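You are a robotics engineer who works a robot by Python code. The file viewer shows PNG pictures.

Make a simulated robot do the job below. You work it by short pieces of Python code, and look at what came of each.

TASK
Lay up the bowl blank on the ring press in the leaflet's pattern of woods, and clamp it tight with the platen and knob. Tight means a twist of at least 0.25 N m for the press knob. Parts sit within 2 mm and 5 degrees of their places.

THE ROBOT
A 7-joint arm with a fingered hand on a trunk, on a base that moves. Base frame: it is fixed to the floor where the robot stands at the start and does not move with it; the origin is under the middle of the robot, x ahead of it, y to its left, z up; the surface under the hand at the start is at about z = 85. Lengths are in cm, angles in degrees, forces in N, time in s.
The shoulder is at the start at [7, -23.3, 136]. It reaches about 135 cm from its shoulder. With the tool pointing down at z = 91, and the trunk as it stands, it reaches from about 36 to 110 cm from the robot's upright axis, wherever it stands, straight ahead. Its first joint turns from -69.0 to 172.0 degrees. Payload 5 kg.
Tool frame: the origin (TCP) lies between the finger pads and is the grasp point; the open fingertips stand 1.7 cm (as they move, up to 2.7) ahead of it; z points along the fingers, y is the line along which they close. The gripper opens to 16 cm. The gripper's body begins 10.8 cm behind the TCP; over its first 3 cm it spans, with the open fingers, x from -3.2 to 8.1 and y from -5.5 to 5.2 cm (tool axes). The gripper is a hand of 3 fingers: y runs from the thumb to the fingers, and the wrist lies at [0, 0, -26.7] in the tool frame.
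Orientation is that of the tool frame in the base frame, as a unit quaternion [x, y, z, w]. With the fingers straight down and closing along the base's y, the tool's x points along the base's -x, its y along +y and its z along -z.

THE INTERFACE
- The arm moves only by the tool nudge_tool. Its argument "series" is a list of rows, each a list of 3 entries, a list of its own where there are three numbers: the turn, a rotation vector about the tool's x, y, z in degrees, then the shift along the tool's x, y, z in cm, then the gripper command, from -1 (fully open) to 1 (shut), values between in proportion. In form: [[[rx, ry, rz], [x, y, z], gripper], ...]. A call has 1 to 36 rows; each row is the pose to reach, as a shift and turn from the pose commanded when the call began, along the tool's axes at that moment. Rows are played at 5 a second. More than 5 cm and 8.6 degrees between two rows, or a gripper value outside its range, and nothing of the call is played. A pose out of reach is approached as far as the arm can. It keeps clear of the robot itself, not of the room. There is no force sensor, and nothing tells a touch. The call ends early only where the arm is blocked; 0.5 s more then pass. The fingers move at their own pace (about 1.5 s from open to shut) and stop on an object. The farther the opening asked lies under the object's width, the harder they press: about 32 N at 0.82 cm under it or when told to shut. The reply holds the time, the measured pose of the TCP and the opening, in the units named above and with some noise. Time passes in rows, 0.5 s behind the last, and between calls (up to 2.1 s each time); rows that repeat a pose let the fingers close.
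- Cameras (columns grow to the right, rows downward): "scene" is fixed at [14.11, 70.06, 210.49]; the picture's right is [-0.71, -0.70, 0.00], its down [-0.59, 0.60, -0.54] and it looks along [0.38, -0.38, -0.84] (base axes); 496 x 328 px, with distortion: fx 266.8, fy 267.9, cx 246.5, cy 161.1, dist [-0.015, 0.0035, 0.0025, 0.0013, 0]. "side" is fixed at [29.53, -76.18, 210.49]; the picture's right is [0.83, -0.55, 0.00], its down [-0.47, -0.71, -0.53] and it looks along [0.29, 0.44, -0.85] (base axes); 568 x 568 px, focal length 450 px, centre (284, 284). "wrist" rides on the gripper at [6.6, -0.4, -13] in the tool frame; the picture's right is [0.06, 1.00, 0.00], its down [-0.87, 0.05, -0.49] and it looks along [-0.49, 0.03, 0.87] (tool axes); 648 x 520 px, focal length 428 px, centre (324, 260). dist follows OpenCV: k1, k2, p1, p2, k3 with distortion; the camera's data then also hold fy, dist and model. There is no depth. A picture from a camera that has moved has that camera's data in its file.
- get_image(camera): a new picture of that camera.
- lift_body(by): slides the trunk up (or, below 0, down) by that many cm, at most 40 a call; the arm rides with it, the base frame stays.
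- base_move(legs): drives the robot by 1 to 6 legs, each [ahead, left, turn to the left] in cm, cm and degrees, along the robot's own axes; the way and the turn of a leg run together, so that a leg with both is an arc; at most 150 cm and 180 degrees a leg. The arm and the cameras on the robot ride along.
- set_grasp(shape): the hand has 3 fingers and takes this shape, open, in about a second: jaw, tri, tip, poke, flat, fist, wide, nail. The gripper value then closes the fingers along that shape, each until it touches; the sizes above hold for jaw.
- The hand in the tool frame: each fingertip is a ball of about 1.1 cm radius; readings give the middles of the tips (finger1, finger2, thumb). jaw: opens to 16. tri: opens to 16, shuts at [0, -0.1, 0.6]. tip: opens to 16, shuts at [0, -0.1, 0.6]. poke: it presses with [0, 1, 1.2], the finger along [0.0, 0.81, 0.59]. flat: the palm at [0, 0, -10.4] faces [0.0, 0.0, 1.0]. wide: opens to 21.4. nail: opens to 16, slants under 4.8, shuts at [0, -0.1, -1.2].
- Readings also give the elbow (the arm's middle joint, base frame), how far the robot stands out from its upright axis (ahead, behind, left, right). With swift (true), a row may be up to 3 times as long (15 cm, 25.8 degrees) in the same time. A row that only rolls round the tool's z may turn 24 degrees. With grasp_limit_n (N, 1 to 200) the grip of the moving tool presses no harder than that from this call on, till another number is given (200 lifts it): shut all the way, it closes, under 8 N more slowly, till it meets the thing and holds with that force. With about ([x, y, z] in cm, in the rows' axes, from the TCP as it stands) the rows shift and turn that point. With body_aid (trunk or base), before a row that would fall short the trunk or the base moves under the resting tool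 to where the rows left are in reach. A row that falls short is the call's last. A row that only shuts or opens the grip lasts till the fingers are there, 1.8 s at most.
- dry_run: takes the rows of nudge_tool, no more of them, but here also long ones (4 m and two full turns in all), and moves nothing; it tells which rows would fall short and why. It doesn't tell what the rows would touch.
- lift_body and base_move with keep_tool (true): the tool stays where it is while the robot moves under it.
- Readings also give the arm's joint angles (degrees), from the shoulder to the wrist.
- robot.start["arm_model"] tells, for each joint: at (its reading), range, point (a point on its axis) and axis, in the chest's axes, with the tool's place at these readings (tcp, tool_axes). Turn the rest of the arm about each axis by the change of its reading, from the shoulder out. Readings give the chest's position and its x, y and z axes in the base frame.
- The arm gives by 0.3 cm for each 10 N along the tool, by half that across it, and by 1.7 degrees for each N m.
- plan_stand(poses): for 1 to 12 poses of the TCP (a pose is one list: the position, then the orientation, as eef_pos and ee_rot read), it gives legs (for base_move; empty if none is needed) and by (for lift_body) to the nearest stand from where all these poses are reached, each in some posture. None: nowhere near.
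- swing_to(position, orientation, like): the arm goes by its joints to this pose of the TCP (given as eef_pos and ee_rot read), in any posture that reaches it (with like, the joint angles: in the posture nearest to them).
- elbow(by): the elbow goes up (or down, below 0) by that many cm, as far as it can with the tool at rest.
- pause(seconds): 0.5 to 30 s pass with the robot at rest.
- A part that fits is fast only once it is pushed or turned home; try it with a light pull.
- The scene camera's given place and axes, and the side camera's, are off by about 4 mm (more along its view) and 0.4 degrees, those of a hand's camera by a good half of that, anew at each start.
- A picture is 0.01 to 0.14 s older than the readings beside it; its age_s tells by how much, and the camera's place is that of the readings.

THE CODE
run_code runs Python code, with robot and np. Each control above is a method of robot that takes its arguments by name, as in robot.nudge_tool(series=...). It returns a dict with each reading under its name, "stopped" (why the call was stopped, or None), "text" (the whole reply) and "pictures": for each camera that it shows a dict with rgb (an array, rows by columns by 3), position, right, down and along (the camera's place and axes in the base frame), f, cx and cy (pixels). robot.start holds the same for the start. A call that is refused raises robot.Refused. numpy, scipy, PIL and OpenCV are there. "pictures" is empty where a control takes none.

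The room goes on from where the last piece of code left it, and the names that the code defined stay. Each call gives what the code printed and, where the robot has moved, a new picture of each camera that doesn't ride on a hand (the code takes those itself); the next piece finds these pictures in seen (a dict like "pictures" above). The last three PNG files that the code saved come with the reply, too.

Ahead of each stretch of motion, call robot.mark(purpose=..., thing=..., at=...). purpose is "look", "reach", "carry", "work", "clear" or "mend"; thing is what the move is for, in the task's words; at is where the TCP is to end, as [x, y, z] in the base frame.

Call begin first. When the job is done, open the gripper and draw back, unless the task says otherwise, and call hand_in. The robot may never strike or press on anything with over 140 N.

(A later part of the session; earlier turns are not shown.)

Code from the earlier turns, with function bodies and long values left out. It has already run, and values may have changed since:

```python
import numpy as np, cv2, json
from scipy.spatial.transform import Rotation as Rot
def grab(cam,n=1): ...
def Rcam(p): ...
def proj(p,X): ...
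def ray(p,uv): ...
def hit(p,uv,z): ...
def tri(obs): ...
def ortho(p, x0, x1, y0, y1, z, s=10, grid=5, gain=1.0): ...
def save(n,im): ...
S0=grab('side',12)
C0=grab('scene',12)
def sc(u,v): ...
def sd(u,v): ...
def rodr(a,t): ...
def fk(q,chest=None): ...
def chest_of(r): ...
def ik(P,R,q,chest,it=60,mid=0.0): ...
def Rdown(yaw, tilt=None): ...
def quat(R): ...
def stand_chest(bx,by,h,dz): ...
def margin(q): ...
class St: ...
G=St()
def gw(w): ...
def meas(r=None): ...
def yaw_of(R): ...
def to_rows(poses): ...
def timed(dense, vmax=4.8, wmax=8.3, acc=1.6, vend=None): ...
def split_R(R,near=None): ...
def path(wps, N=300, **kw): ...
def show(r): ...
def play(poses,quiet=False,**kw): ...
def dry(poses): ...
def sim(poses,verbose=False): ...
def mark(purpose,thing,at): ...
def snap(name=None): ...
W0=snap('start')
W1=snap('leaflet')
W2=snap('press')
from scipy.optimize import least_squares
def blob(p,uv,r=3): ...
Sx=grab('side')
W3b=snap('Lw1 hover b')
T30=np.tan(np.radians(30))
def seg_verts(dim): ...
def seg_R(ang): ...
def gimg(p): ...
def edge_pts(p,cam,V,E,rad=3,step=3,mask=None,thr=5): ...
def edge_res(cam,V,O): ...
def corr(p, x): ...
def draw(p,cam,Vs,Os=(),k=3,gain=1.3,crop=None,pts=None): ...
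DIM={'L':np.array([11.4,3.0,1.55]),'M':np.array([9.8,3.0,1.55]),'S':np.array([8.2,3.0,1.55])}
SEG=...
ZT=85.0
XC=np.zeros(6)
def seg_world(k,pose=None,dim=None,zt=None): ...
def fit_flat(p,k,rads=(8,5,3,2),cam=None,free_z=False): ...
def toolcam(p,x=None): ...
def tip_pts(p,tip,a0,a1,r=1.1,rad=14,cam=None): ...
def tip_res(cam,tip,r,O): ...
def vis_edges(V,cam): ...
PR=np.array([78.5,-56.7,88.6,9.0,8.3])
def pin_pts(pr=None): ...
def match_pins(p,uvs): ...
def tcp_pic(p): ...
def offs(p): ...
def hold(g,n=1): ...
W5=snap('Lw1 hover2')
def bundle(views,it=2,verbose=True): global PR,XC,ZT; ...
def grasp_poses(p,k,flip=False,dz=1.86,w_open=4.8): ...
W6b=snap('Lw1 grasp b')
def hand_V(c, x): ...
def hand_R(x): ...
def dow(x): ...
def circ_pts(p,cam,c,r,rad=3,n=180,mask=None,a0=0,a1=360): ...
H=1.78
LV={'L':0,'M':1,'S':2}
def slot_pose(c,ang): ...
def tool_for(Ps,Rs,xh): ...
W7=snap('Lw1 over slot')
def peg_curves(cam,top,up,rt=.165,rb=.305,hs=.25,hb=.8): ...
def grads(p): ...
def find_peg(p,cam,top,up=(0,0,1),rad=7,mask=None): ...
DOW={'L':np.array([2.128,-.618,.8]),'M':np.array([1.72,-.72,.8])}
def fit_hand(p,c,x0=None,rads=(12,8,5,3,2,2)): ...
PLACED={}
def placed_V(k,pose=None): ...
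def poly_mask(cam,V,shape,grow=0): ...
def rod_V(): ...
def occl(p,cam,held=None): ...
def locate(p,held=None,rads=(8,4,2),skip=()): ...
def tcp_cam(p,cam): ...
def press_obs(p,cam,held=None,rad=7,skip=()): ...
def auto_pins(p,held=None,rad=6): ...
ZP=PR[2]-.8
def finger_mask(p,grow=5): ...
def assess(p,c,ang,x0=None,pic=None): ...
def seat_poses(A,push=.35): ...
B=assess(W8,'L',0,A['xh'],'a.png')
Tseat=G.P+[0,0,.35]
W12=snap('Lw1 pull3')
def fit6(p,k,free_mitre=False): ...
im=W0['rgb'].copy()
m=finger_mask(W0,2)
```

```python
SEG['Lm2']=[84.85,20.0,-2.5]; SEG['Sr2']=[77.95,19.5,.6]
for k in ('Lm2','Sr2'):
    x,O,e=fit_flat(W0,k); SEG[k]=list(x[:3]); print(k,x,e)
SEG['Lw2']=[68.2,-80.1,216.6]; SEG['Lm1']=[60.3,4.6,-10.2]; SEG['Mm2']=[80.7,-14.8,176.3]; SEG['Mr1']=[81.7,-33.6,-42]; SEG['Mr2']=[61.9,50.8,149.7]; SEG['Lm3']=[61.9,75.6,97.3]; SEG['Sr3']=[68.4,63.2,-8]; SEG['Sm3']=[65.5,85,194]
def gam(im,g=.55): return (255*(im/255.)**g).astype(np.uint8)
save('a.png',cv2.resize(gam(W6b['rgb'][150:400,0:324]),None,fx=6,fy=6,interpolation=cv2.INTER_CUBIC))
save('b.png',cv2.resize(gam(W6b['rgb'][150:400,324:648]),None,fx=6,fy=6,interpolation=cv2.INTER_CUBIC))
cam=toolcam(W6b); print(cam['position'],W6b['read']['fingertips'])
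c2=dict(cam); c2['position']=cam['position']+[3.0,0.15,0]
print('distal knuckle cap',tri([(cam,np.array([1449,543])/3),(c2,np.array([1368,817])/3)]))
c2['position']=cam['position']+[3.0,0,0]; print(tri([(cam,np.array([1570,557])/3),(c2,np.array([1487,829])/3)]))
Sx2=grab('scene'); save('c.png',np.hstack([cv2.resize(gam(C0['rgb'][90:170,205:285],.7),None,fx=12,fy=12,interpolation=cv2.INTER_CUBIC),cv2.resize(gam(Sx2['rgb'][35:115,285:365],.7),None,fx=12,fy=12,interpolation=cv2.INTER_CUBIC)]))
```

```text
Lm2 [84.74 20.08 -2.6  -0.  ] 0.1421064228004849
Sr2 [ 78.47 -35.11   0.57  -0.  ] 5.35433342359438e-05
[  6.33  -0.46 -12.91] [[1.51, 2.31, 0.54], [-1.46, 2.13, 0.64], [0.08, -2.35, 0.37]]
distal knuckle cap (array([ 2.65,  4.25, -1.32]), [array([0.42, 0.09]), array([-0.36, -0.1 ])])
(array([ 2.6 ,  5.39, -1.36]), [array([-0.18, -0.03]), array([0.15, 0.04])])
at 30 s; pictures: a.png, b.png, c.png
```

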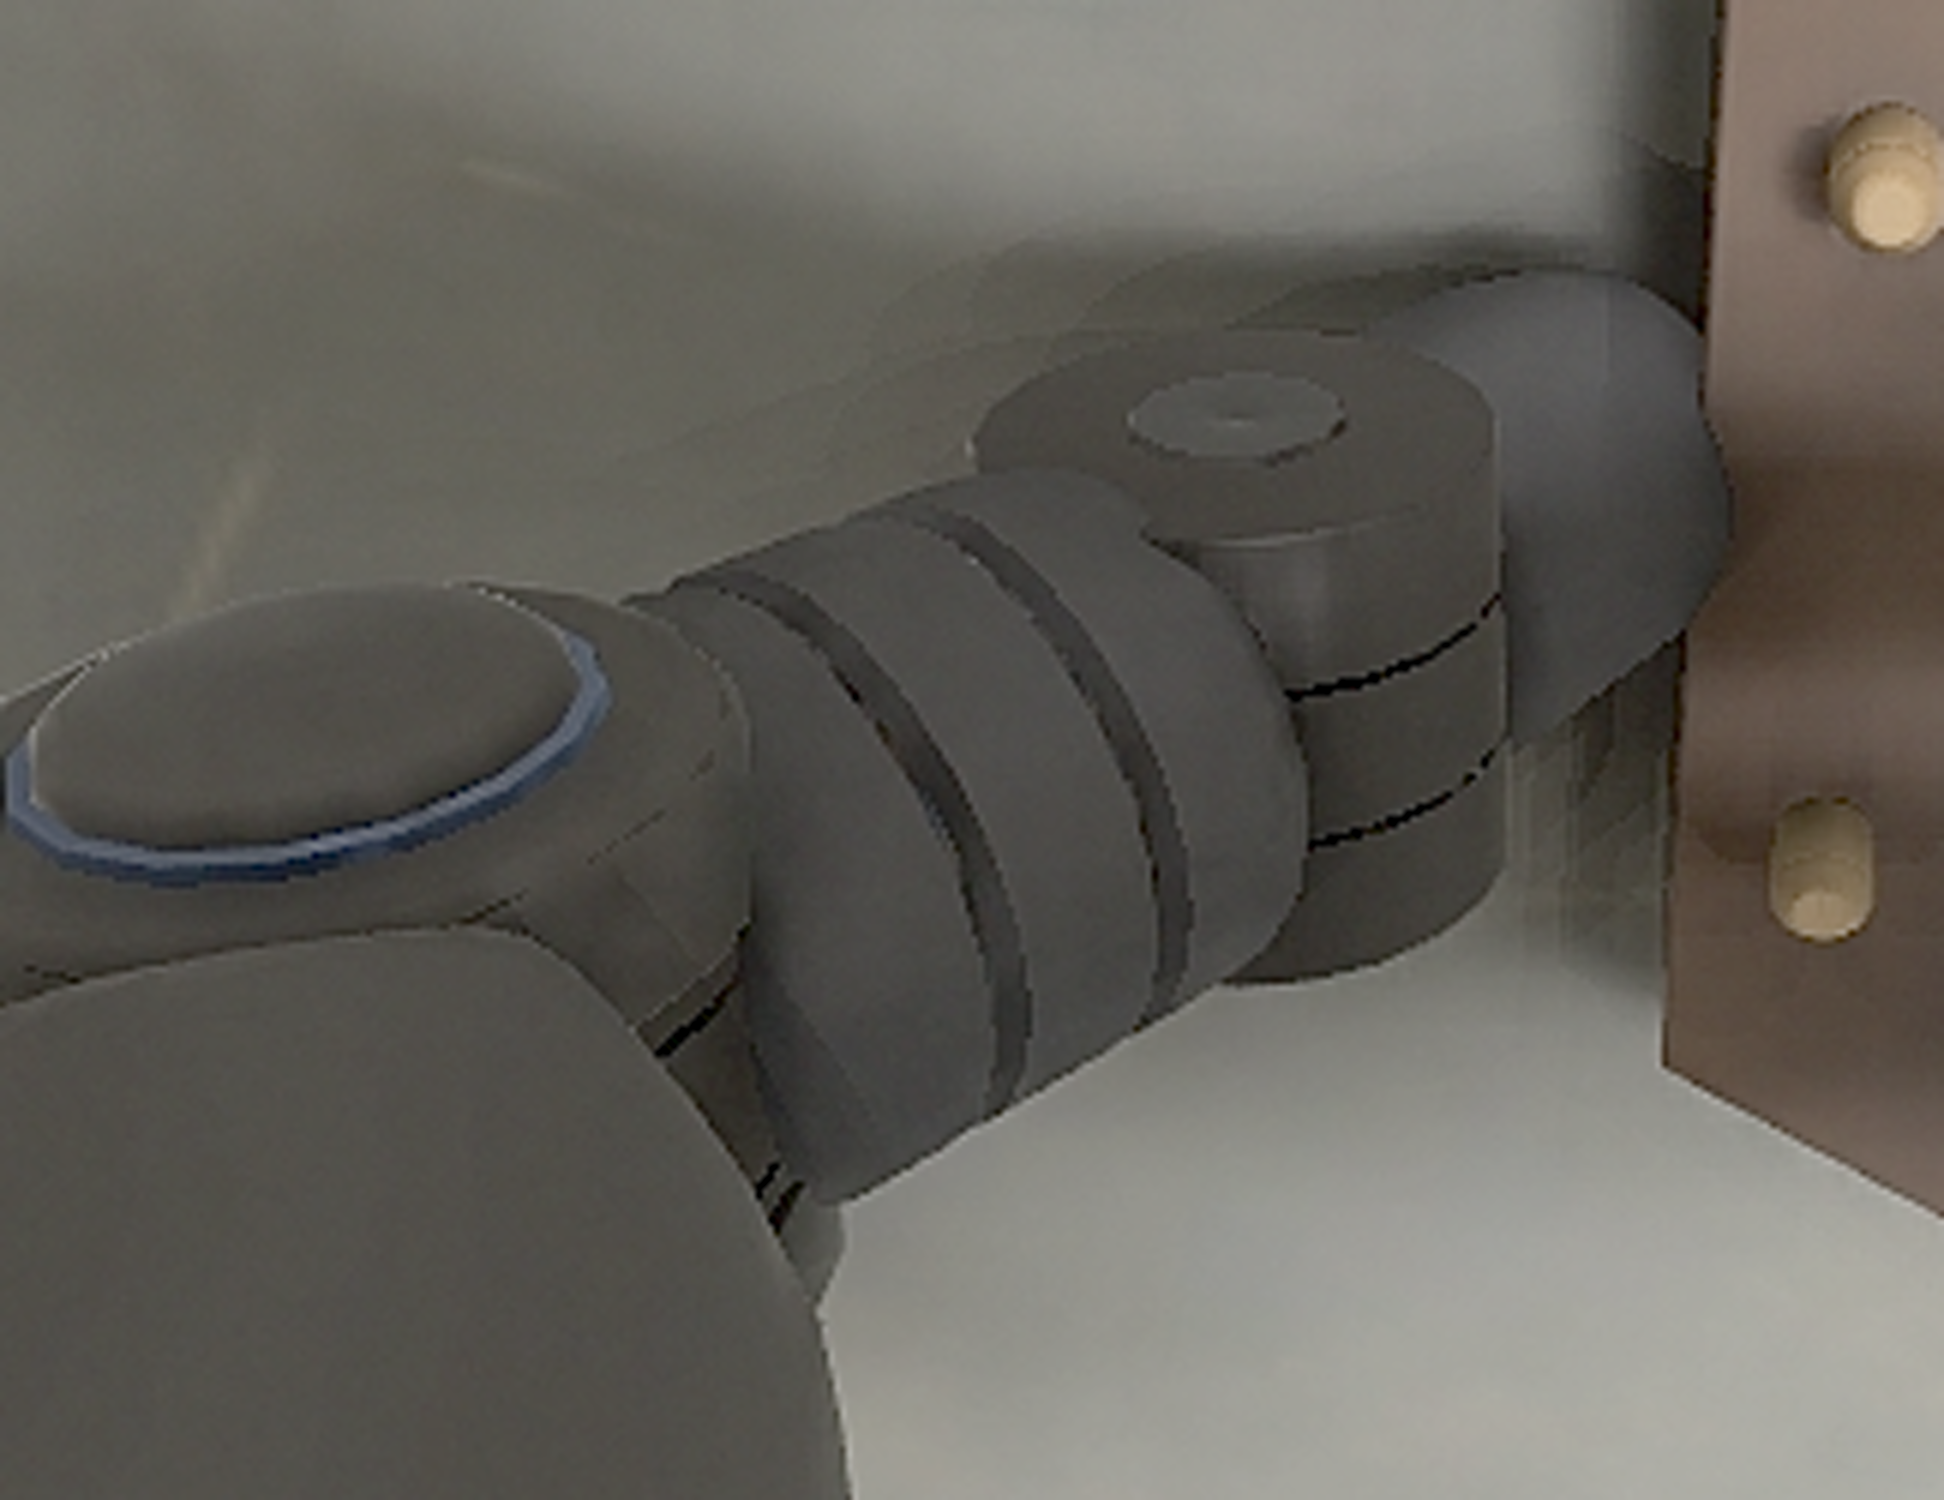

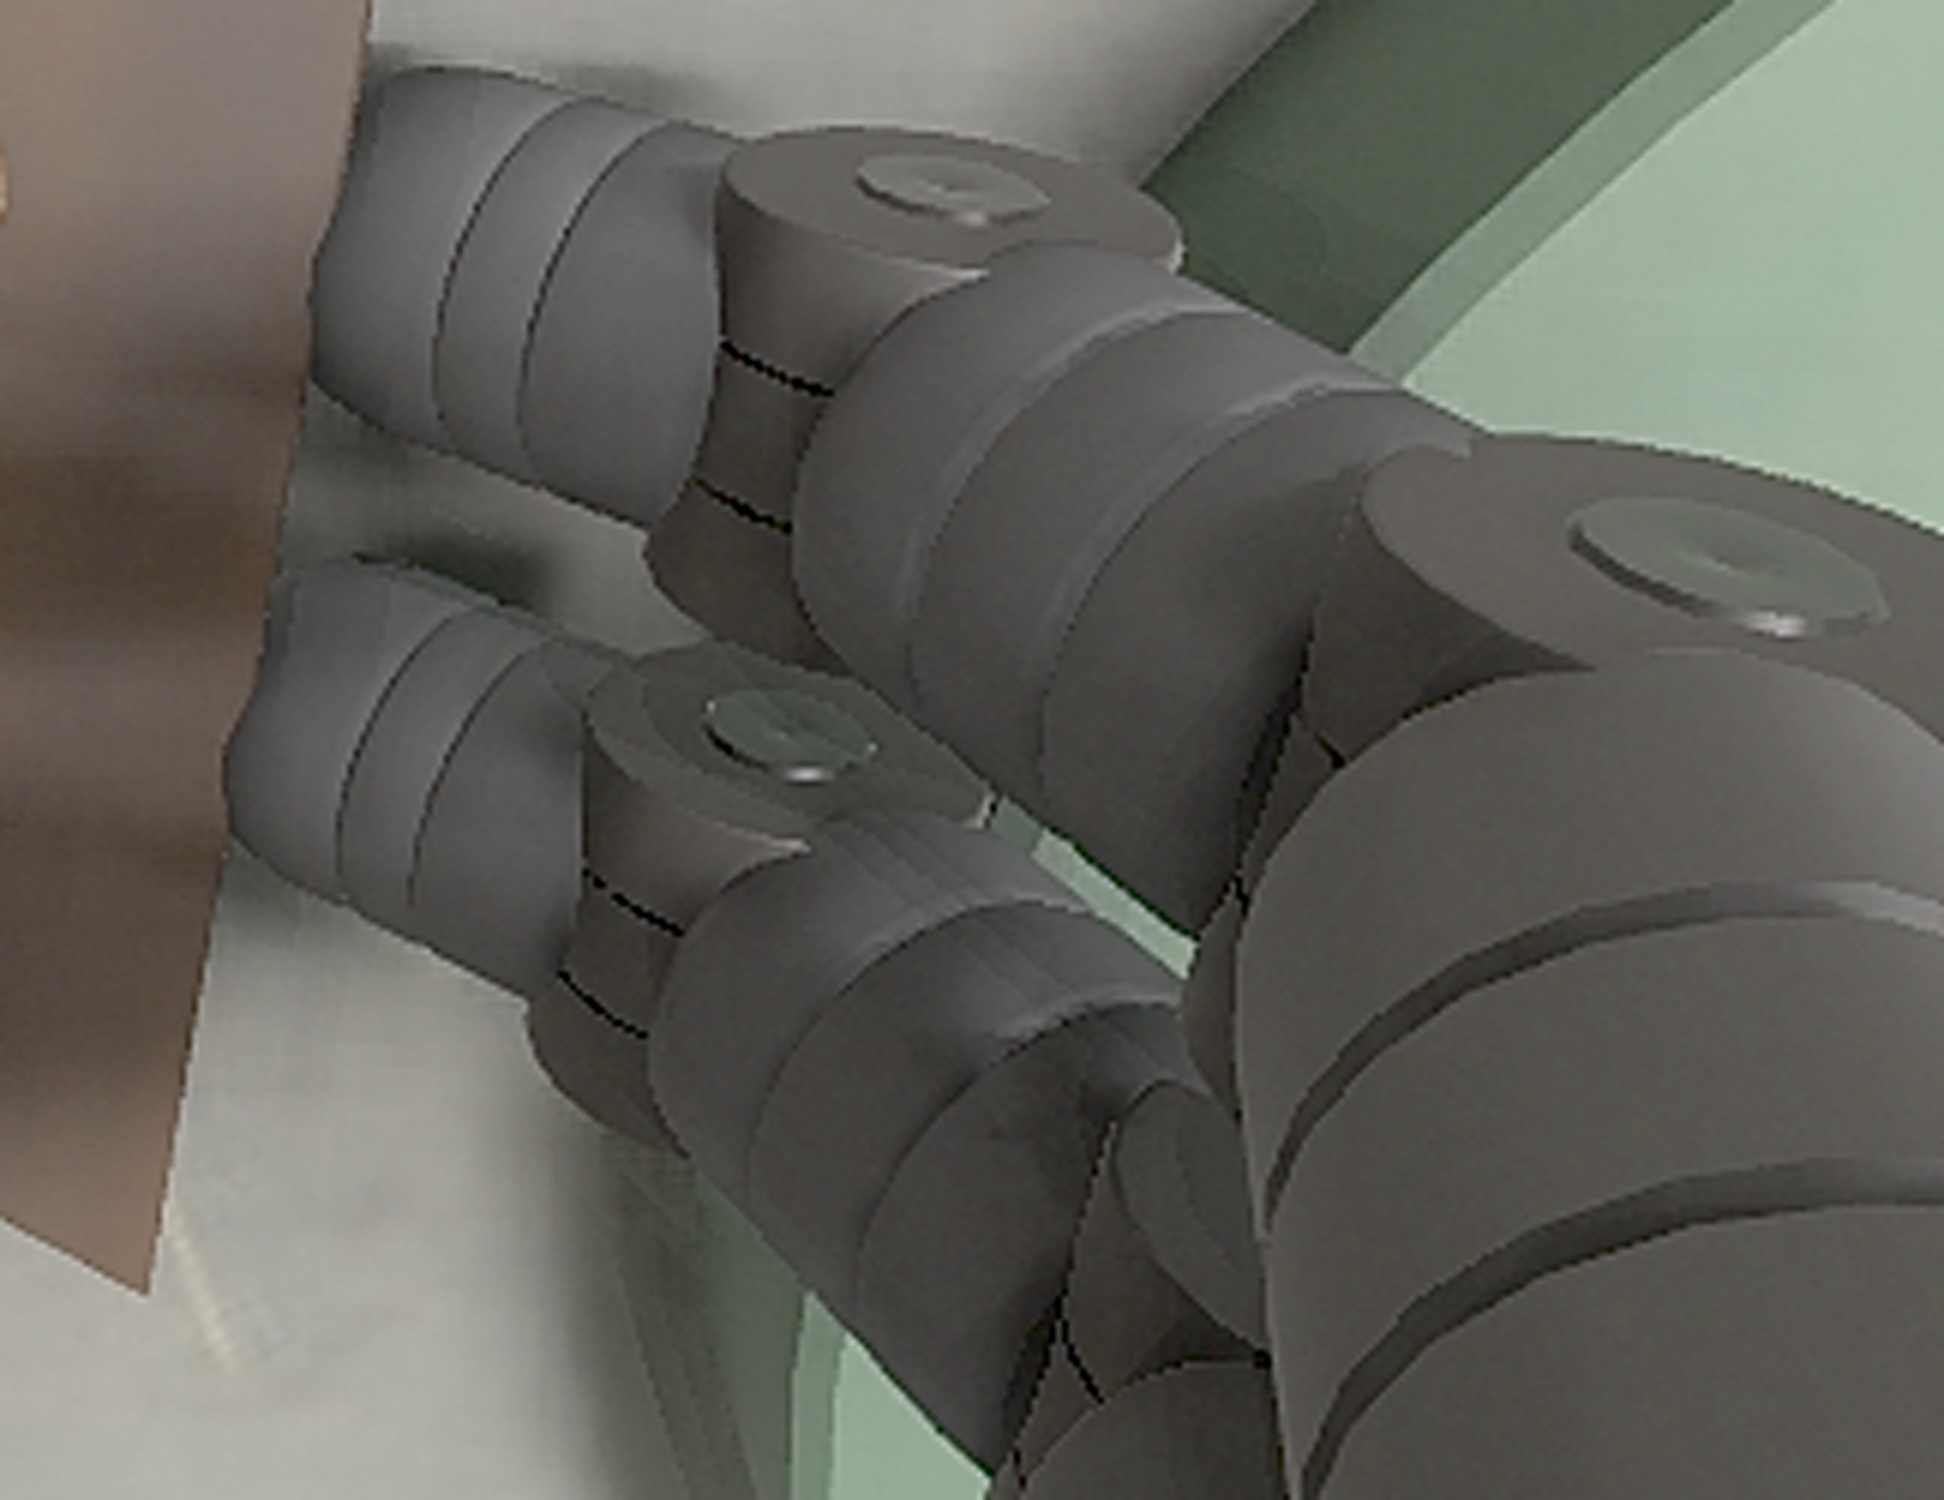

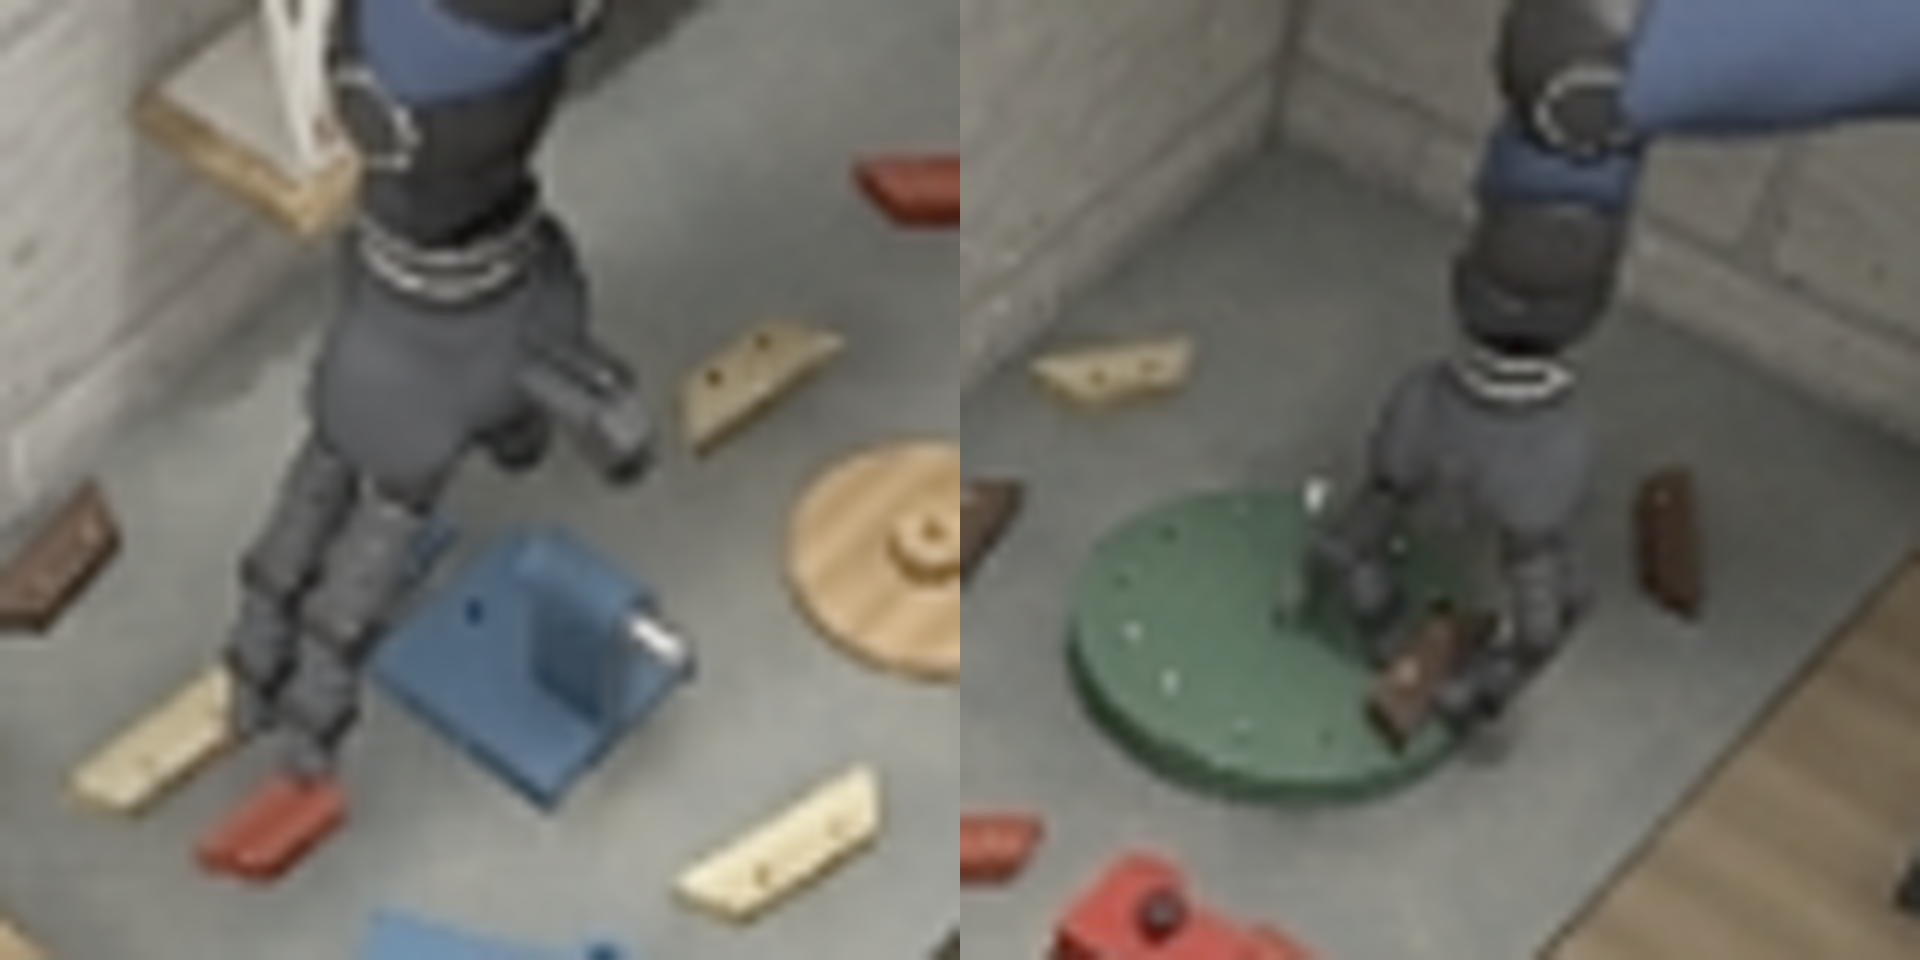

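```python
SEG['Sr2']=[77.95,19.5,.6]
x,O,e=fit_flat(W0,'Sr2',rads=(4,3,2)); print(x,len(O),e)
if abs(x[1]-19.5)<1: SEG['Sr2']=list(x[:3])
def from_ortho(p,x,y,z=86.5): return (p,proj(p,np.array([x,y,z])))
def w0(u,v): return (W0,np.array([u,v])/3)
def sxo(u,v): return from_ortho(Sx,110-v/14,110-u/14)
def c0o(u,v): return from_ortho(C0,115-v/14,110-u/14,86)
def s0o(u,v): return from_ortho(S0,115-v/14,40-u/14,86)
for n,o in [('spindle tip',[w0(392,345),sxo(1380,555)]),('barrel front top',[w0(412,475),sxo(1372,508)]),('barrel rear top',[w0(448,688),sxo(1372,424)]),
 ('tail base corner',[w0(722,725),sxo(1378,397)]),('post top',[w0(903,50),sxo(1249,676)]),('rest bar right',[w0(1388,940),sxo(985,308)]),('block corner',[w0(1379,570),sxo(1065,503)]),
 ('spur',[w0(1640,680),sxo(918,447)]),('cone',[w0(1474,690),sxo(993,443)]),('bed corner',[sxo(795,331),c0o(886,392)]),('bed corner2',[sxo(800,461),c0o(893,522)]),('stud',[sxo(597,386),c0o(741,448)]),
 ('black knob',[sxo(572,631),c0o(604,697)]),('nut',[sxo(619,721),c0o(645,788)]),('lathe shelf',[sxo(690,160),c0o(1045,178)]),('red knob',[(W7,np.array([647,1467])/3),s0o(1058,592)]),('black knob2',[w0(310,830),sxo(1580,326)])]:
    X,e=tri(o); print(n,X,np.abs(e).max().round(1))
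print('wall',tri([(corr(W1,XC),np.array([648-1232/3,520-1355/3])),(corr(W0,XC),np.array([0,0]))])[0] if 0 else '')
for n,a in [('w',[(corr(W3b,XC),np.array([793,1360])/3),(corr(W2,XC),np.array([480,1196])/3)]),('w2',[(corr(W3b,XC),np.array([944,1483])/3),(corr(W2,XC),np.array([573,1262])/3)]),('w3',[(corr(W3b,XC),np.array([1197,1531])/3),(corr(W2,XC),np.array([750,1279])/3)]),('w4',[(corr(W0,XC),np.array([840,1122])/3),(corr(W1,XC),np.array([648,520])-np.array([0,0])/3)])][:3]:
    print(n,tri(a))
print(hit(corr(W0,XC),np.array([[110,373.5],[320,372.5],[550,371.5]]),ZT),hit(corr(W2,XC),np.array([[320,1160],[1660,1277]])/3,ZT))
save('a.png',ortho(Sx,45,110,20,125,86.5,s=16,gain=1.1))
```

```text
[ 78.47 -35.11   0.57  -0.  ] 0 5.35433342359438e-05
spindle tip [67.24  5.08 95.47] 2.3
barrel front top [70.2   5.27 95.92] 2.1
barrel rear top [75.87  5.33 95.84] 0.8
tail base corner [81.12 10.96 87.26] 1.8
post top [60.34 16.69 91.74] 0.2
rest bar right [84.79 33.51 92.85] 2.1
block corner [73.26 31.68 89.06] 1.1
spur [75.92 39.71 91.2 ] 3.2
cone [76.42 34.74 91.1 ] 1.3
bed corner [83.85 47.77 91.64] 0.3
bed corner2 [74.92 47.32 91.75] 0.3
stud [78.7  57.96 94.44] 0.6
black knob [64.32 66.92 88.36] 0.1
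nut [58.08 64.03 88.  ] 0.1
lathe shelf [ 88.63  40.63 104.85] 0.6
red knob [ 72.1  -36.02  87.12] 3.3
black knob2 [85.91 -3.73 87.85] 1.6
wall 
w (array([107.16, -71.12,  85.45]), [array([ 0.32, -0.75]), array([-0.23,  0.5 ])])
w2 (array([107.05, -66.92,  88.  ]), [array([ 0.4 , -1.03]), array([-0.3 ,  0.67])])
w3 (array([106.35, -60.36,  88.33]), [array([ 0.38, -1.33]), array([-0.32,  0.87])])
[[102.54  -7.32  85.04]
 [100.75  20.12  85.04]
 [ 98.81  50.07  85.04]] [[106.75 -77.23  85.04]
 [103.09 -23.76  85.04]]
at 30 s; pictures: a.png
```

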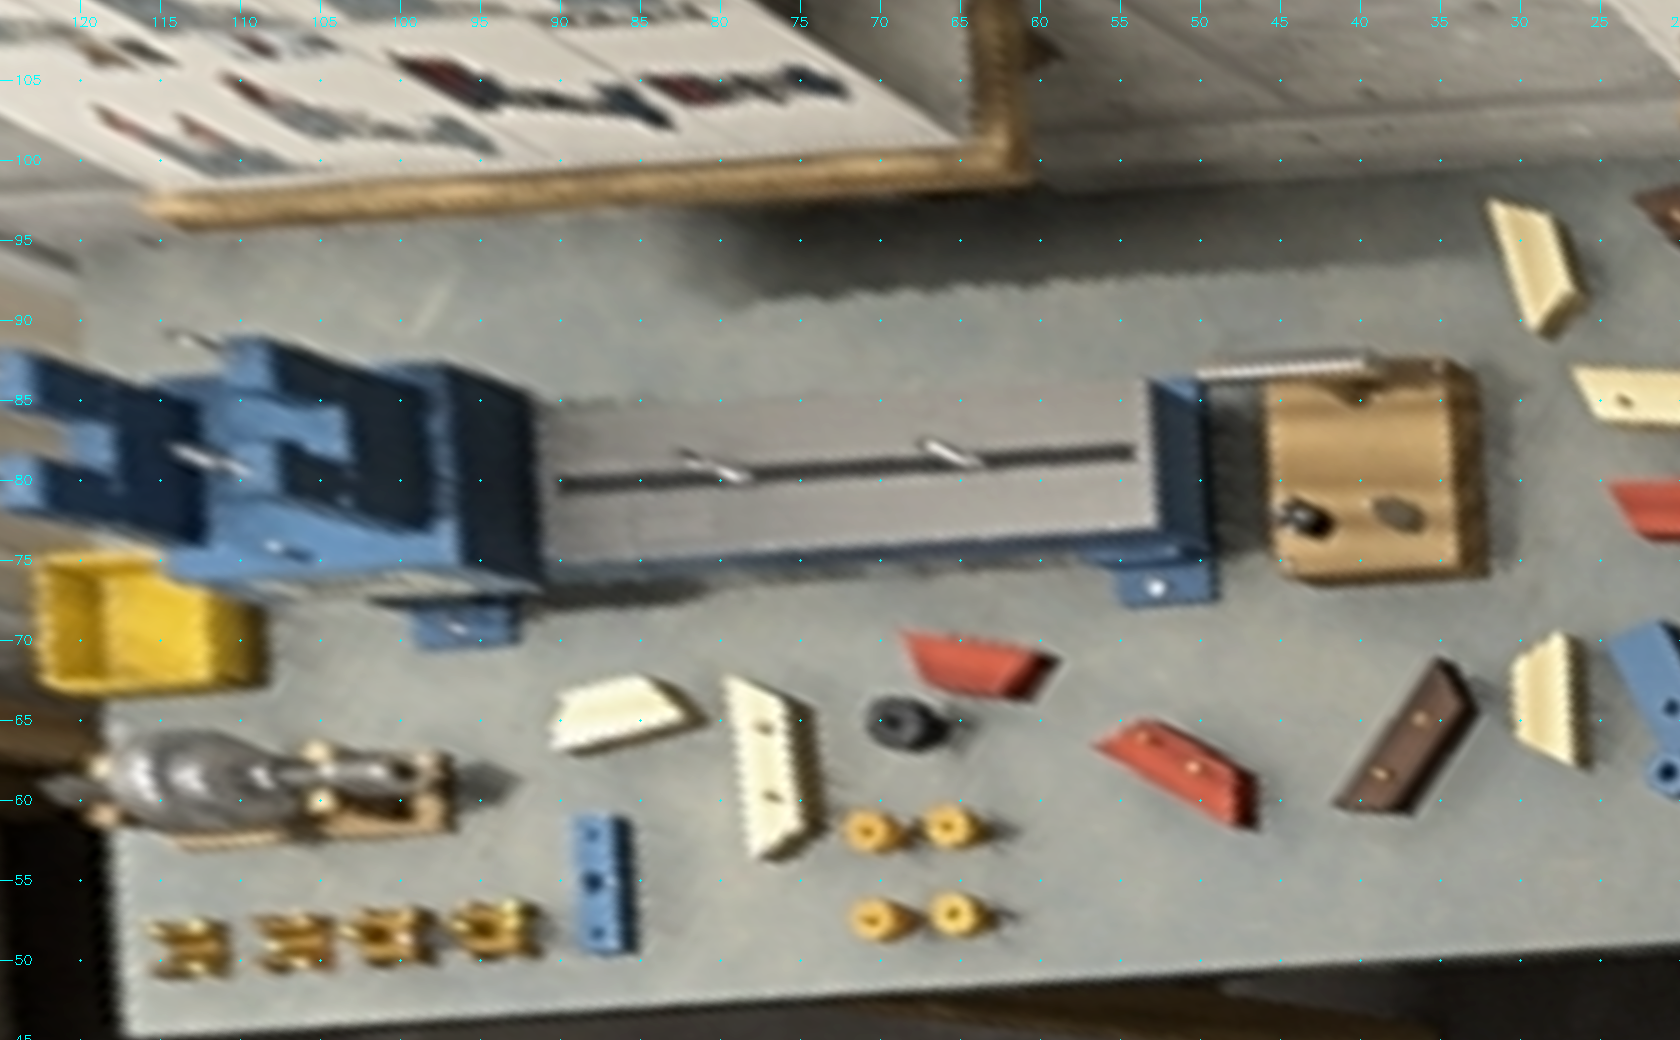

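```python
SEG['Sr2']=[77.95,19.5,.6]
def fit_flat(p,k,rads=(8,5,3,2),cam=None,free_z=False):
    cam=cam or corr(p,XC); x=np.r_[SEG[k],0.]; m=finger_mask(p); x0=x.copy()
    for rad in rads:
        V=seg_world(k,x[:3],zt=ZT+x[3]); O=edge_pts(p,cam,V,vis_edges(V,cam['position']),rad=rad,mask=m,thr=4)
        s=least_squares(lambda x:np.r_[edge_res(cam,seg_world(k,x[:3],zt=ZT+x[3]),O),x[3]*(1 if free_z else 1e3),(x[:3]-x0[:3])*[.3,.3,.05]],x,loss='soft_l1',f_scale=.3 if rad<6 else 2); x=s.x
    return x,O,np.median(np.abs(s.fun))
def hand_spheres(w):
    yt=w/2+.93; yh=w/2+1.02; k=np.clip((16-w)/13.2,0,1); S=[]
    def chain(pts,x):
        for (a,ra),(b,rb) in zip(pts[:-1],pts[1:]):
            for t in np.linspace(0,1,6)[:-1]: S.append([x,a[0]+(b[0]-a[0])*t,a[1]+(b[1]-a[1])*t,ra+(rb-ra)*t])
    def f(w_,tab): return np.interp(w_,[2.75,5.55,16],tab)
    for x in(1.5,-1.5): chain([((yt,.57),1.08),((f(w,[4.2,5.4,9.0]),f(w,[-1.33,-1.4,-2.1])),1.2),((f(w,[5.7,6.35,7.6]),f(w,[-5.15,-5.3,-6.0])),1.3),((3.8,-11),1.4)],x)
    chain([((-yh,.42),1.18),((-f(w,[3.45,4.9,9.2]),f(w,[-2.0,-2.1,-2.3])),1.32),((-f(w,[5.8,6.7,7.8]),f(w,[-5.35,-5.6,-6.2])),1.48),((-4.1,-11),1.5)],0)
    for x in(-1.8,0,2.0):
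        for y in np.linspace(-4,3.7,7):
            for z in(-11.9,-13.5,-15.2): S.append([x,y,z,1.5])
    for x in(4,5.3,6.6):
        for y in(-1.6,.8):
            for z in(-13.2,-15): S.append([x,y,z,1.6])
    for z in(-18,-21,-24): S.append([0,0,z,3.8])
    S.append([0,0,-26.7,4.5]); S.append([0,0,-31,4.8]); S.append([0,0,-35.5,6])
    return np.array(S)
def sd_box(X,c,h,a=0):
    d=np.abs((X-c)@Rot.from_euler('z',a,degrees=True).as_matrix())-h
    return np.linalg.norm(np.maximum(d,0),axis=1)+np.minimum(d.max(1),0)
def sd_cyl(X,c,r,z0,z1):
    d=np.c_[np.linalg.norm(X[:,:2]-c,axis=1)-r,np.abs(X[:,2]-(z0+z1)/2)-(z1-z0)/2]
    return np.linalg.norm(np.maximum(d,0),axis=1)+np.minimum(d.max(1),0)
def sd_cap(X,a,b,r):
    a=np.array(a);b=np.array(b); t=np.clip((X-a)@(b-a)/((b-a)@(b-a)),0,1); return np.linalg.norm(X-a-t[:,None]*(b-a),axis=1)-r
def sd_seg(X,c,pose,ztop):
    L,w,h=DIM[c]; Y=(X-[pose[0],pose[1],ztop])@seg_R(pose[2]); px=np.abs(Y[:,0]); py=Y[:,1]
    V=np.array([[0,w/2],[L/2,w/2],[L/2-w*T30,-w/2],[0,-w/2]]); Q=np.c_[px,py]; ds=[]
    for a,b in zip(V[:-1],V[1:]):
        t=np.clip((Q-a)@(b-a)/((b-a)@(b-a)),0,1); ds.append(np.linalg.norm(Q-a-t[:,None]*(b-a),axis=1))
    ins=(np.abs(py)<w/2)&(px<L/2-(w/2-py)*T30); d2=np.min(ds,0)*np.where(ins,-1,1); d=np.c_[d2,np.abs(Y[:,2]+h/2)-h/2]
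    return np.linalg.norm(np.maximum(d,0),axis=1)+np.minimum(d.max(1),0)
B_=lambda x0,x1,y0,y1,z1,a=0,z0=84:(lambda X:sd_box(X,np.array([(x0+x1)/2,(y0+y1)/2,(z0+z1)/2]),np.array([(x1-x0)/2,(y1-y0)/2,(z1-z0)/2]),a))
C_=lambda x,y,r,z1,z0=84:(lambda X:sd_cyl(X,np.array([x,y]),r,z0,z1))
OBS={'wall':lambda X:(102.0-.068*(X[:,1]-17)-X[:,0])*.998,'rwall':lambda X:X[:,1]+97.5-.068*(X[:,0]-57),
 'leaflet':lambda X:np.minimum(B_(92.1,103.6,-39.8,4.4,107,3.9,103.5)(X),B_(95,103.6,-38.5,4,137,3.9,107)(X)),
 'leaflet2':lambda X:np.minimum(B_(87.2,98.6,40.3,85,106.5,3.9,103.2)(X),B_(90,98.6,41,84,137,3.9,106)(X)),
 'mailer':lambda X:np.minimum(B_(13,58,-99,-88.8,107,3.9,103.5)(X),B_(14,57,-99,-92,137,3.9,107)(X)),
 'rod':lambda X:sd_cyl(X,PR[:2],.42,85,98.35),'plate':lambda X:sd_cyl(X,PR[:2],11.5,84,ZP),
 'tailbase':B_(69.7,81.5,0,10.9,87.3,3.5),'tailcol':B_(71,76.5,3.2,7.3,94),'barrel':lambda X:sd_cap(X,(71.5,5.25,94.4),(75,5.4,94.4),2.1),'spindle':lambda X:sd_cap(X,(67.7,5.1,94.6),(71,5.2,94.6),.9),
 'block':B_(73.2,85,31.7,43.3,89.1,3),'bar':B_(83.5,85.5,33,44,93.2,3),'spur':C_(76.2,39.8,1.2,92),'cone':C_(76.4,34.8,1.2,92),
 'restbase':lambda X:sd_box(X,np.array([64.7,18.9,85.5]),np.array([6.1,1.9,1.4]),26.5),'post':C_(60.35,16.7,1.5,91.8),
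 'guard':B_(62.9,71,-32,-25.8,94.3,1.5),'guardfeet':B_(60.3,73.3,-32,-26,85.6,1.5),'guardknob':C_(66.9,-28.8,1.3,96.7),
 'bed':B_(74,83,47.3,84,91.8,3.9),'stud':C_(78.7,58,.5,94.6),'stud2':C_(77.8,71.5,.5,94.6),'bedfoot':B_(72,76,48.5,55,86.3,3.9),'head':B_(70.5,84,84,101,97,3.9),'head2':B_(73,81.5,84,101,104,3.9),
 'bknob':C_(64.3,66.9,1.7,88.4),'bknob2':C_(85.9,-3.7,1.7,87.9),'nuts':B_(51,59.7,62.3,70.3,88.1),'bluebar':B_(50.3,59.2,85,88,86.4),'bluebar2':B_(83.2,86.6,1.8,10.6,86.4,7),'spindle2':B_(56,64,92,112,93,3.9),
 'platen':lambda X:np.minimum(C_(66.7,-13,6.9,86.3)(X),C_(66.7,-13,1.8,88.9)(X)),'redknob':C_(72.2,-36.1,2.25,87.3)}
LOOSE=set(k for k in SEG if len(k)==3)
def held_spheres(c,xh):
    L,w,h=DIM[c]; S=[]
    for y in(-w/2+.5,0,w/2-.5):
        hl=L/2-(w/2-y)*T30-.45
        for x in np.linspace(-hl,hl,9):
            for z in(-.45,-h+.45): S.append([x,y,z,.45])
    S=np.array(S); S[:,:3]=S[:,:3]@hand_R(xh).T+xh[:3]; return S
def clear(poses,held=None,skip=(),lim=1.5,wmin=None,sub=3):
    best={}; prev=(G.P,G.R,G.g); full=[]
    for p_ in poses:
        rv=Rot.from_matrix(prev[1].T@p_[1]).as_rotvec()
        for t in np.arange(1,sub+1)/sub: full.append((prev[0]*(1-t)+p_[0]*t,prev[1]@Rot.from_rotvec(rv*t).as_matrix(),prev[2]*(1-t)+p_[2]*t))
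        prev=p_
    Xs=[];rs=[];ids=[]
    for i,(P,R,g) in enumerate(full):
        S=hand_spheres(max(8*(1-g),wmin or 0)); n=len(S)
        if held is not None: S=np.vstack([S,held])
        Xs.append(S[:,:3]@R.T+P); rs.append(S[:,3]); ids+= [(i//sub,'piece' if j>=n else 'hand%d'%j) for j in range(len(S))]
    X=np.vstack(Xs); r=np.concatenate(rs); fs=dict(OBS)
    for k in LOOSE: fs[k]=lambda X,k=k:sd_seg(X,k[0],SEG[k],ZT+H)
    for k in PLACED: fs[k]=lambda X,k=k:sd_seg(X,k[0],PLACED[k],ZP+H*(LV[k[0]]+1))
    for k,f in fs.items():
        if k in skip: continue
        d=f(X)-r; j=d.argmin()
        if d[j]<lim: best[k]=(round(float(d[j]),2),)+ids[j]
    print(' clearance',best); return best
LOOSE.discard('Lw1'); PLACED['Lw1']=[*slot_pose('L',0)[0][:2],slot_pose('L',0)[1]]
def hover_pose(k,flip,s=0.,h=6.5,near=None):
    x,y,a=SEG[k]; yaw=a+(180 if flip else 0); near=G.yaw if near is None else near; yaw=near+(yaw-near+180)%360-180
    R=Rdown(yaw); return np.array([x,y,ZT+1.82+h])+s*R[:,0],yaw
for s_ in (0,1.5):
    T,yw=hover_pose('Lm1',True,s_); P0=G.P.copy()
    clear([(T+[0,0,z],Rdown(yw),gw(5)) for z in (9,9,6,3,0,-3,-6.5)][1:],skip=('Lm1','Lw1','rod','plate','guard','guardknob','redknob','platen','Sr1'))
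```

```text
clearance {'spindle': (-0.45, 5, 'hand40')}
 clearance {'spindle': (0.99, 5, 'hand40')}
at 30 s; pictures: none, as the robot has not moved
```

```python
def virtual(P=None,R=None,g=None):
    class V:
        def __enter__(s): s.o=(G.P,G.R,G.g,G.yaw); G.P=G.P if P is None else P; G.R=G.R if R is None else R; G.g=G.g if g is None else g; G.yaw=split_R(G.R,G.yaw)[0]
        def __exit__(s,*a): G.P,G.R,G.g,G.yaw=s.o
    return V()
down=[(Tseat+[0,0,z],G.R,G.g) for z in (0,-.2)]+[(Tseat+[0,0,-.2],G.R,gw(4.3))]
T,yw=hover_pose('Lm1',True,1.3)
with virtual(*down[-1]):
    ps=path([(G.P+[-.15,0,3.2],G.yaw,None,G.g,2.5),((65,-50,100.5),186,None,G.g),((59,-29,102),178,None,gw(5)),((58.8,-4,99),171,None,gw(5.3)),(T,yw,None,gw(5.3))])
    clear(ps,lim=2); sim(ps)
mark('clear','walnut segment of ring 1',Tseat); play(down)
mark('reach','maple segment of ring 1',T); play(ps)
W=snap('Lm1 hover'); print(offs(W))
x,O,e=fit_flat(W,'Lm1',rads=(15,8,5,3,2)); print(x,len(O),e,SEG['Lm1']); SEG['Lm1']=list(x[:3])
save('a.png',draw(W,corr(W,XC),[seg_world('Lm1')],[O],k=2,gain=1.))
```

```text
clearance {'rod': (0.18, 0, 'hand40'), 'plate': (0.24, 0, 'hand30'), 'spindle': (1.78, 18, 'hand36'), 'Lw1': (0.47, 0, 'hand30')}
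sim rows 19 min [ 100.   17. -124.   95.  -84.    1.  -70.] max [ 106.   68. -106.  128.  -70.    5.   18.] end [ 100.   17. -111.  116.  -70.    1.   18.] err 0.0
t 32.1 pos [70.12, -58.13, 89.96] yaw/tilt [190.14  -0.32   1.76   0.  ] w 4.49 q [107.6, 63.5, -127.9, 96.2, -68.9, 5.7, -69.1] stopped None
  err [-0.05  0.32  0.37] tips [[1.45, 3.28, 0.61], [-1.45, 3.27, 0.58], [-0.05, -3.37, 0.44]]
t 36.3 pos [59.9, 3.62, 93.43] yaw/tilt [169.93   0.4   -0.12   0.  ] w 5.18 q [101.3, 16.6, -112.2, 117.3, -68.1, 0.8, 18.9] stopped None
  err [-0.17  0.3   0.07] tips [[1.5, 3.59, 0.59], [-1.5, 3.57, 0.67], [0.01, -3.82, 0.56]]
(array([-0.05,  0.3 ,  0.18]), array([0.45, 0.01, 0.01]))
[ 60.15   4.43 -10.04  -0.  ] 143 0.1273307067926408 [60.3, 4.6, -10.2]
at 36 s; pictures: scene, side, a.png
```

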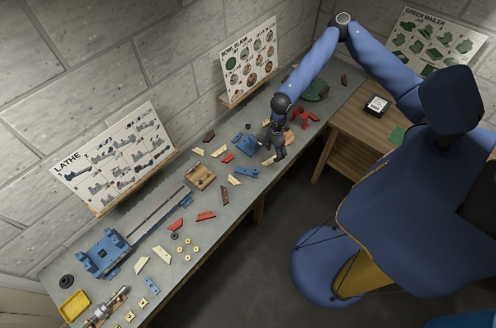

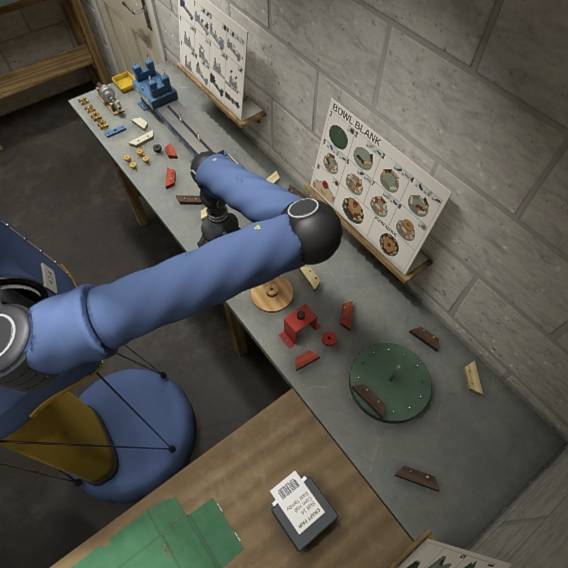

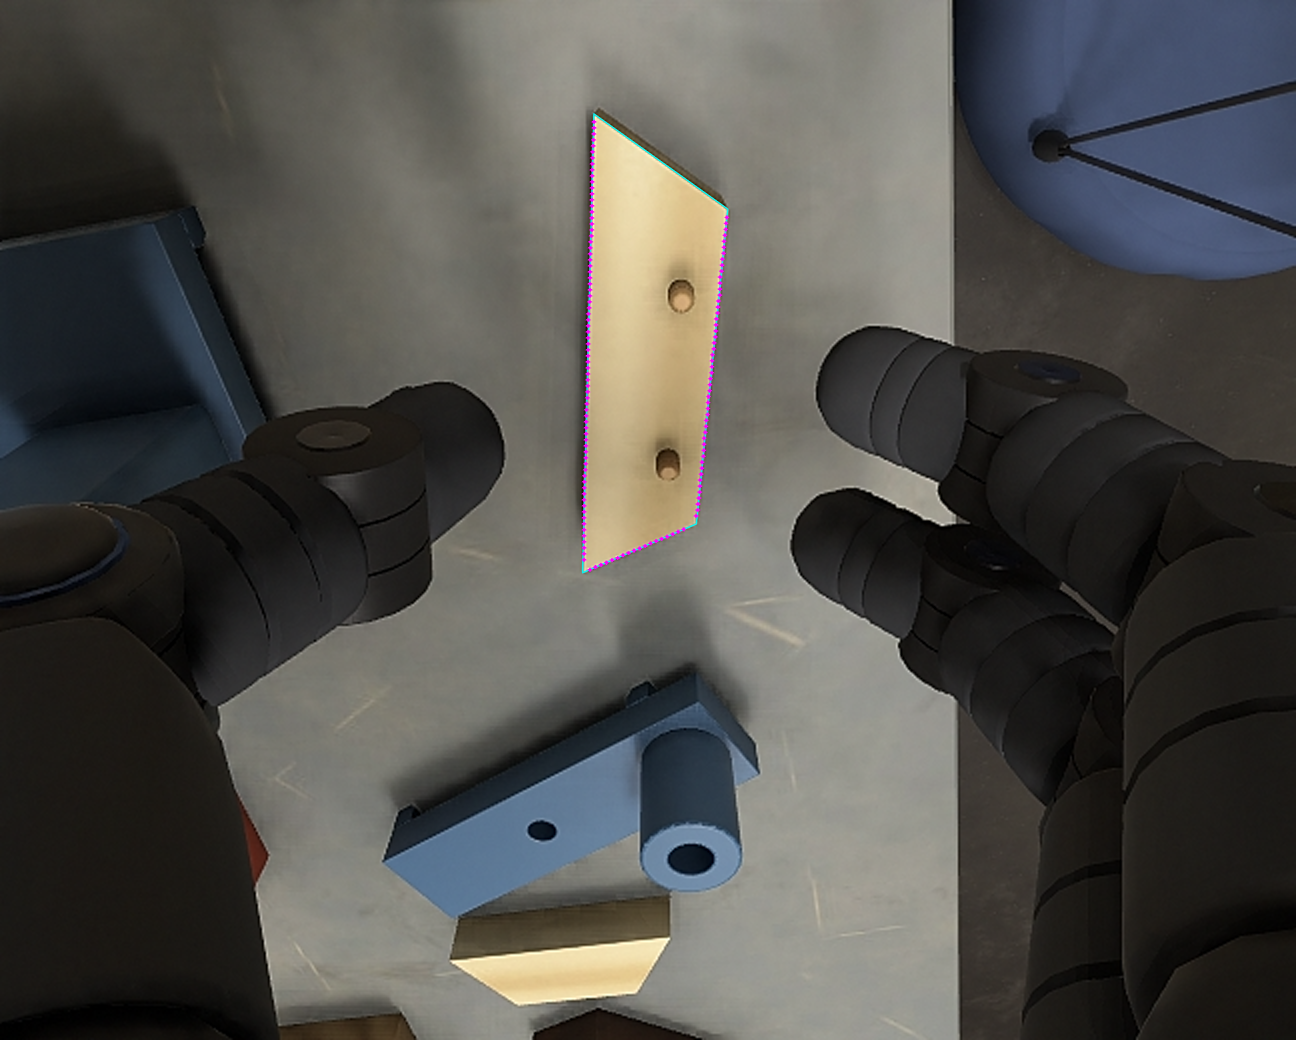

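```python
def grasp(p,k,flip,s=0.,dz=1.80,w_open=4.8,thing='',lean=0.,go=True):
    x,y,a=SEG[k]; dP,dR=offs(p); Pr,Rr=meas(p['read']); dP[2]=(dP[2]+Pr[2]-p['cmd'][0][2])/2*.8
    yaw=a+(180 if flip else 0); yaw=G.yaw+(yaw-G.yaw+180)%360-180; R0=Rdown(yaw)
    tl=np.r_[-dR[:2]*.7,0]+lean*R0[:,1]; R=Rdown(yaw,lean*R0[:,1])
    T=np.array([x,y,ZT+dz-.5])+s*R0[:,0]+.06*R0[:,1]-.5*R[:,2]-dP; yaw-=dR[2]*.7
    ps=path([(T+[0,0,2.4],yaw,tl,gw(w_open+.1)),(T,yaw,tl,gw(w_open),1.5)])
    clear(ps); ps.append((ps[-1][0],ps[-1][1],gw(DIM[k[0]][1]-1.0)))
    if not go: return ps
    G.flip=flip; mark('reach',thing,T); play(ps); LOOSE.discard(k)
    q=snap(k+' grasp'); x0=np.r_[R.T@(np.array([x,y,ZT+H])-T-dP),0,-lean,0]
    xh,O,e,dw=fit_hand(q,k[0],x0,rads=(16,10,5,3,2,2)); print(' in hand',xh,len(O),round(e,2),dw,'expected',x0)
    P,Rt=tcp_pic(q); print(' piece in world',P+Rt@xh[:3],'tilt',np.degrees(Rot.from_matrix(seg_R(a).T@Rt@hand_R(xh)).as_rotvec()))
    save('a.png',draw(q,toolcam(q),[hand_V(k[0],xh)],[O],k=2,gain=1.2)); G.xh=xh; G.k=k; return xh
def fit_hand(p,c,x0=None,rads=(12,8,5,3,2,2)):
    cam=toolcam(p); m=finger_mask(p,2); x=np.array([0,-.05,.03,0,0,0.]) if x0 is None else np.array(x0); dw=[]; x00=x.copy()
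    for rad in rads:
        V=hand_V(c,x); O=edge_pts(p,cam,V,vis_edges(V,cam['position']),rad=rad,mask=m,step=2,thr=4)
        if c in DOW and rad<=3:
            dw=[(d,find_peg(p,cam,hand_R(x)@d+x[:3],hand_R(x)[:,2],rad=4)) for d in dow(DOW[c])]; dw=[(d,f[0]) for d,f in dw if f is not None and f[1]>1.15]
        pw=np.array([.3,.3,1/.3*10,10,10,.05]) if rad>4 else np.array([.1,.1,1/1.,1/10,1/10,.02])
        def f(x): return np.concatenate([edge_res(cam,hand_V(c,x),O),(x-x00)*pw]+[np.tile(proj(cam,hand_R(x)@d+x[:3])-u,12) for d,u in dw])
        s=least_squares(f,x,loss='soft_l1',f_scale=.3 if rad<5 else 2); x=s.x
    return x,O,np.median(np.abs(s.fun)),[(proj(cam,hand_R(x)@d+x[:3])-u).round(1).tolist() for d,u in dw]
xh=grasp(W,'Lm1',True,1.3,thing='maple segment of ring 1')
```

```text
clearance {'spindle': (1.24, 2, 'hand40'), 'Lm1': (0.72, 4, 'hand15')}
t 38.6 pos [59.67, 3.06, 86.9] yaw/tilt [169.86  -0.16   0.01   0.  ] w 2.85 q [97.0, 15.5, -115.7, 114.9, -66.0, -3.8, 17.2] stopped None
  err [-0.25  0.21  0.16] tips [[1.54, 2.28, 0.6], [-1.47, 2.29, 0.57], [-0.01, -2.32, 0.24]]
 in hand [-1.28  0.09  0.02  0.77  0.07  0.06] 300 0.14 [[0.2, -0.1], [0.4, -0.7]] expected [-1.3  -0.06  0.02  0.   -0.    0.  ]
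 piece in world [59.96  4.54 86.83] tilt [ 0.8  -0.41 -0.2 ]
at 39 s; pictures: scene, side, a.png
```

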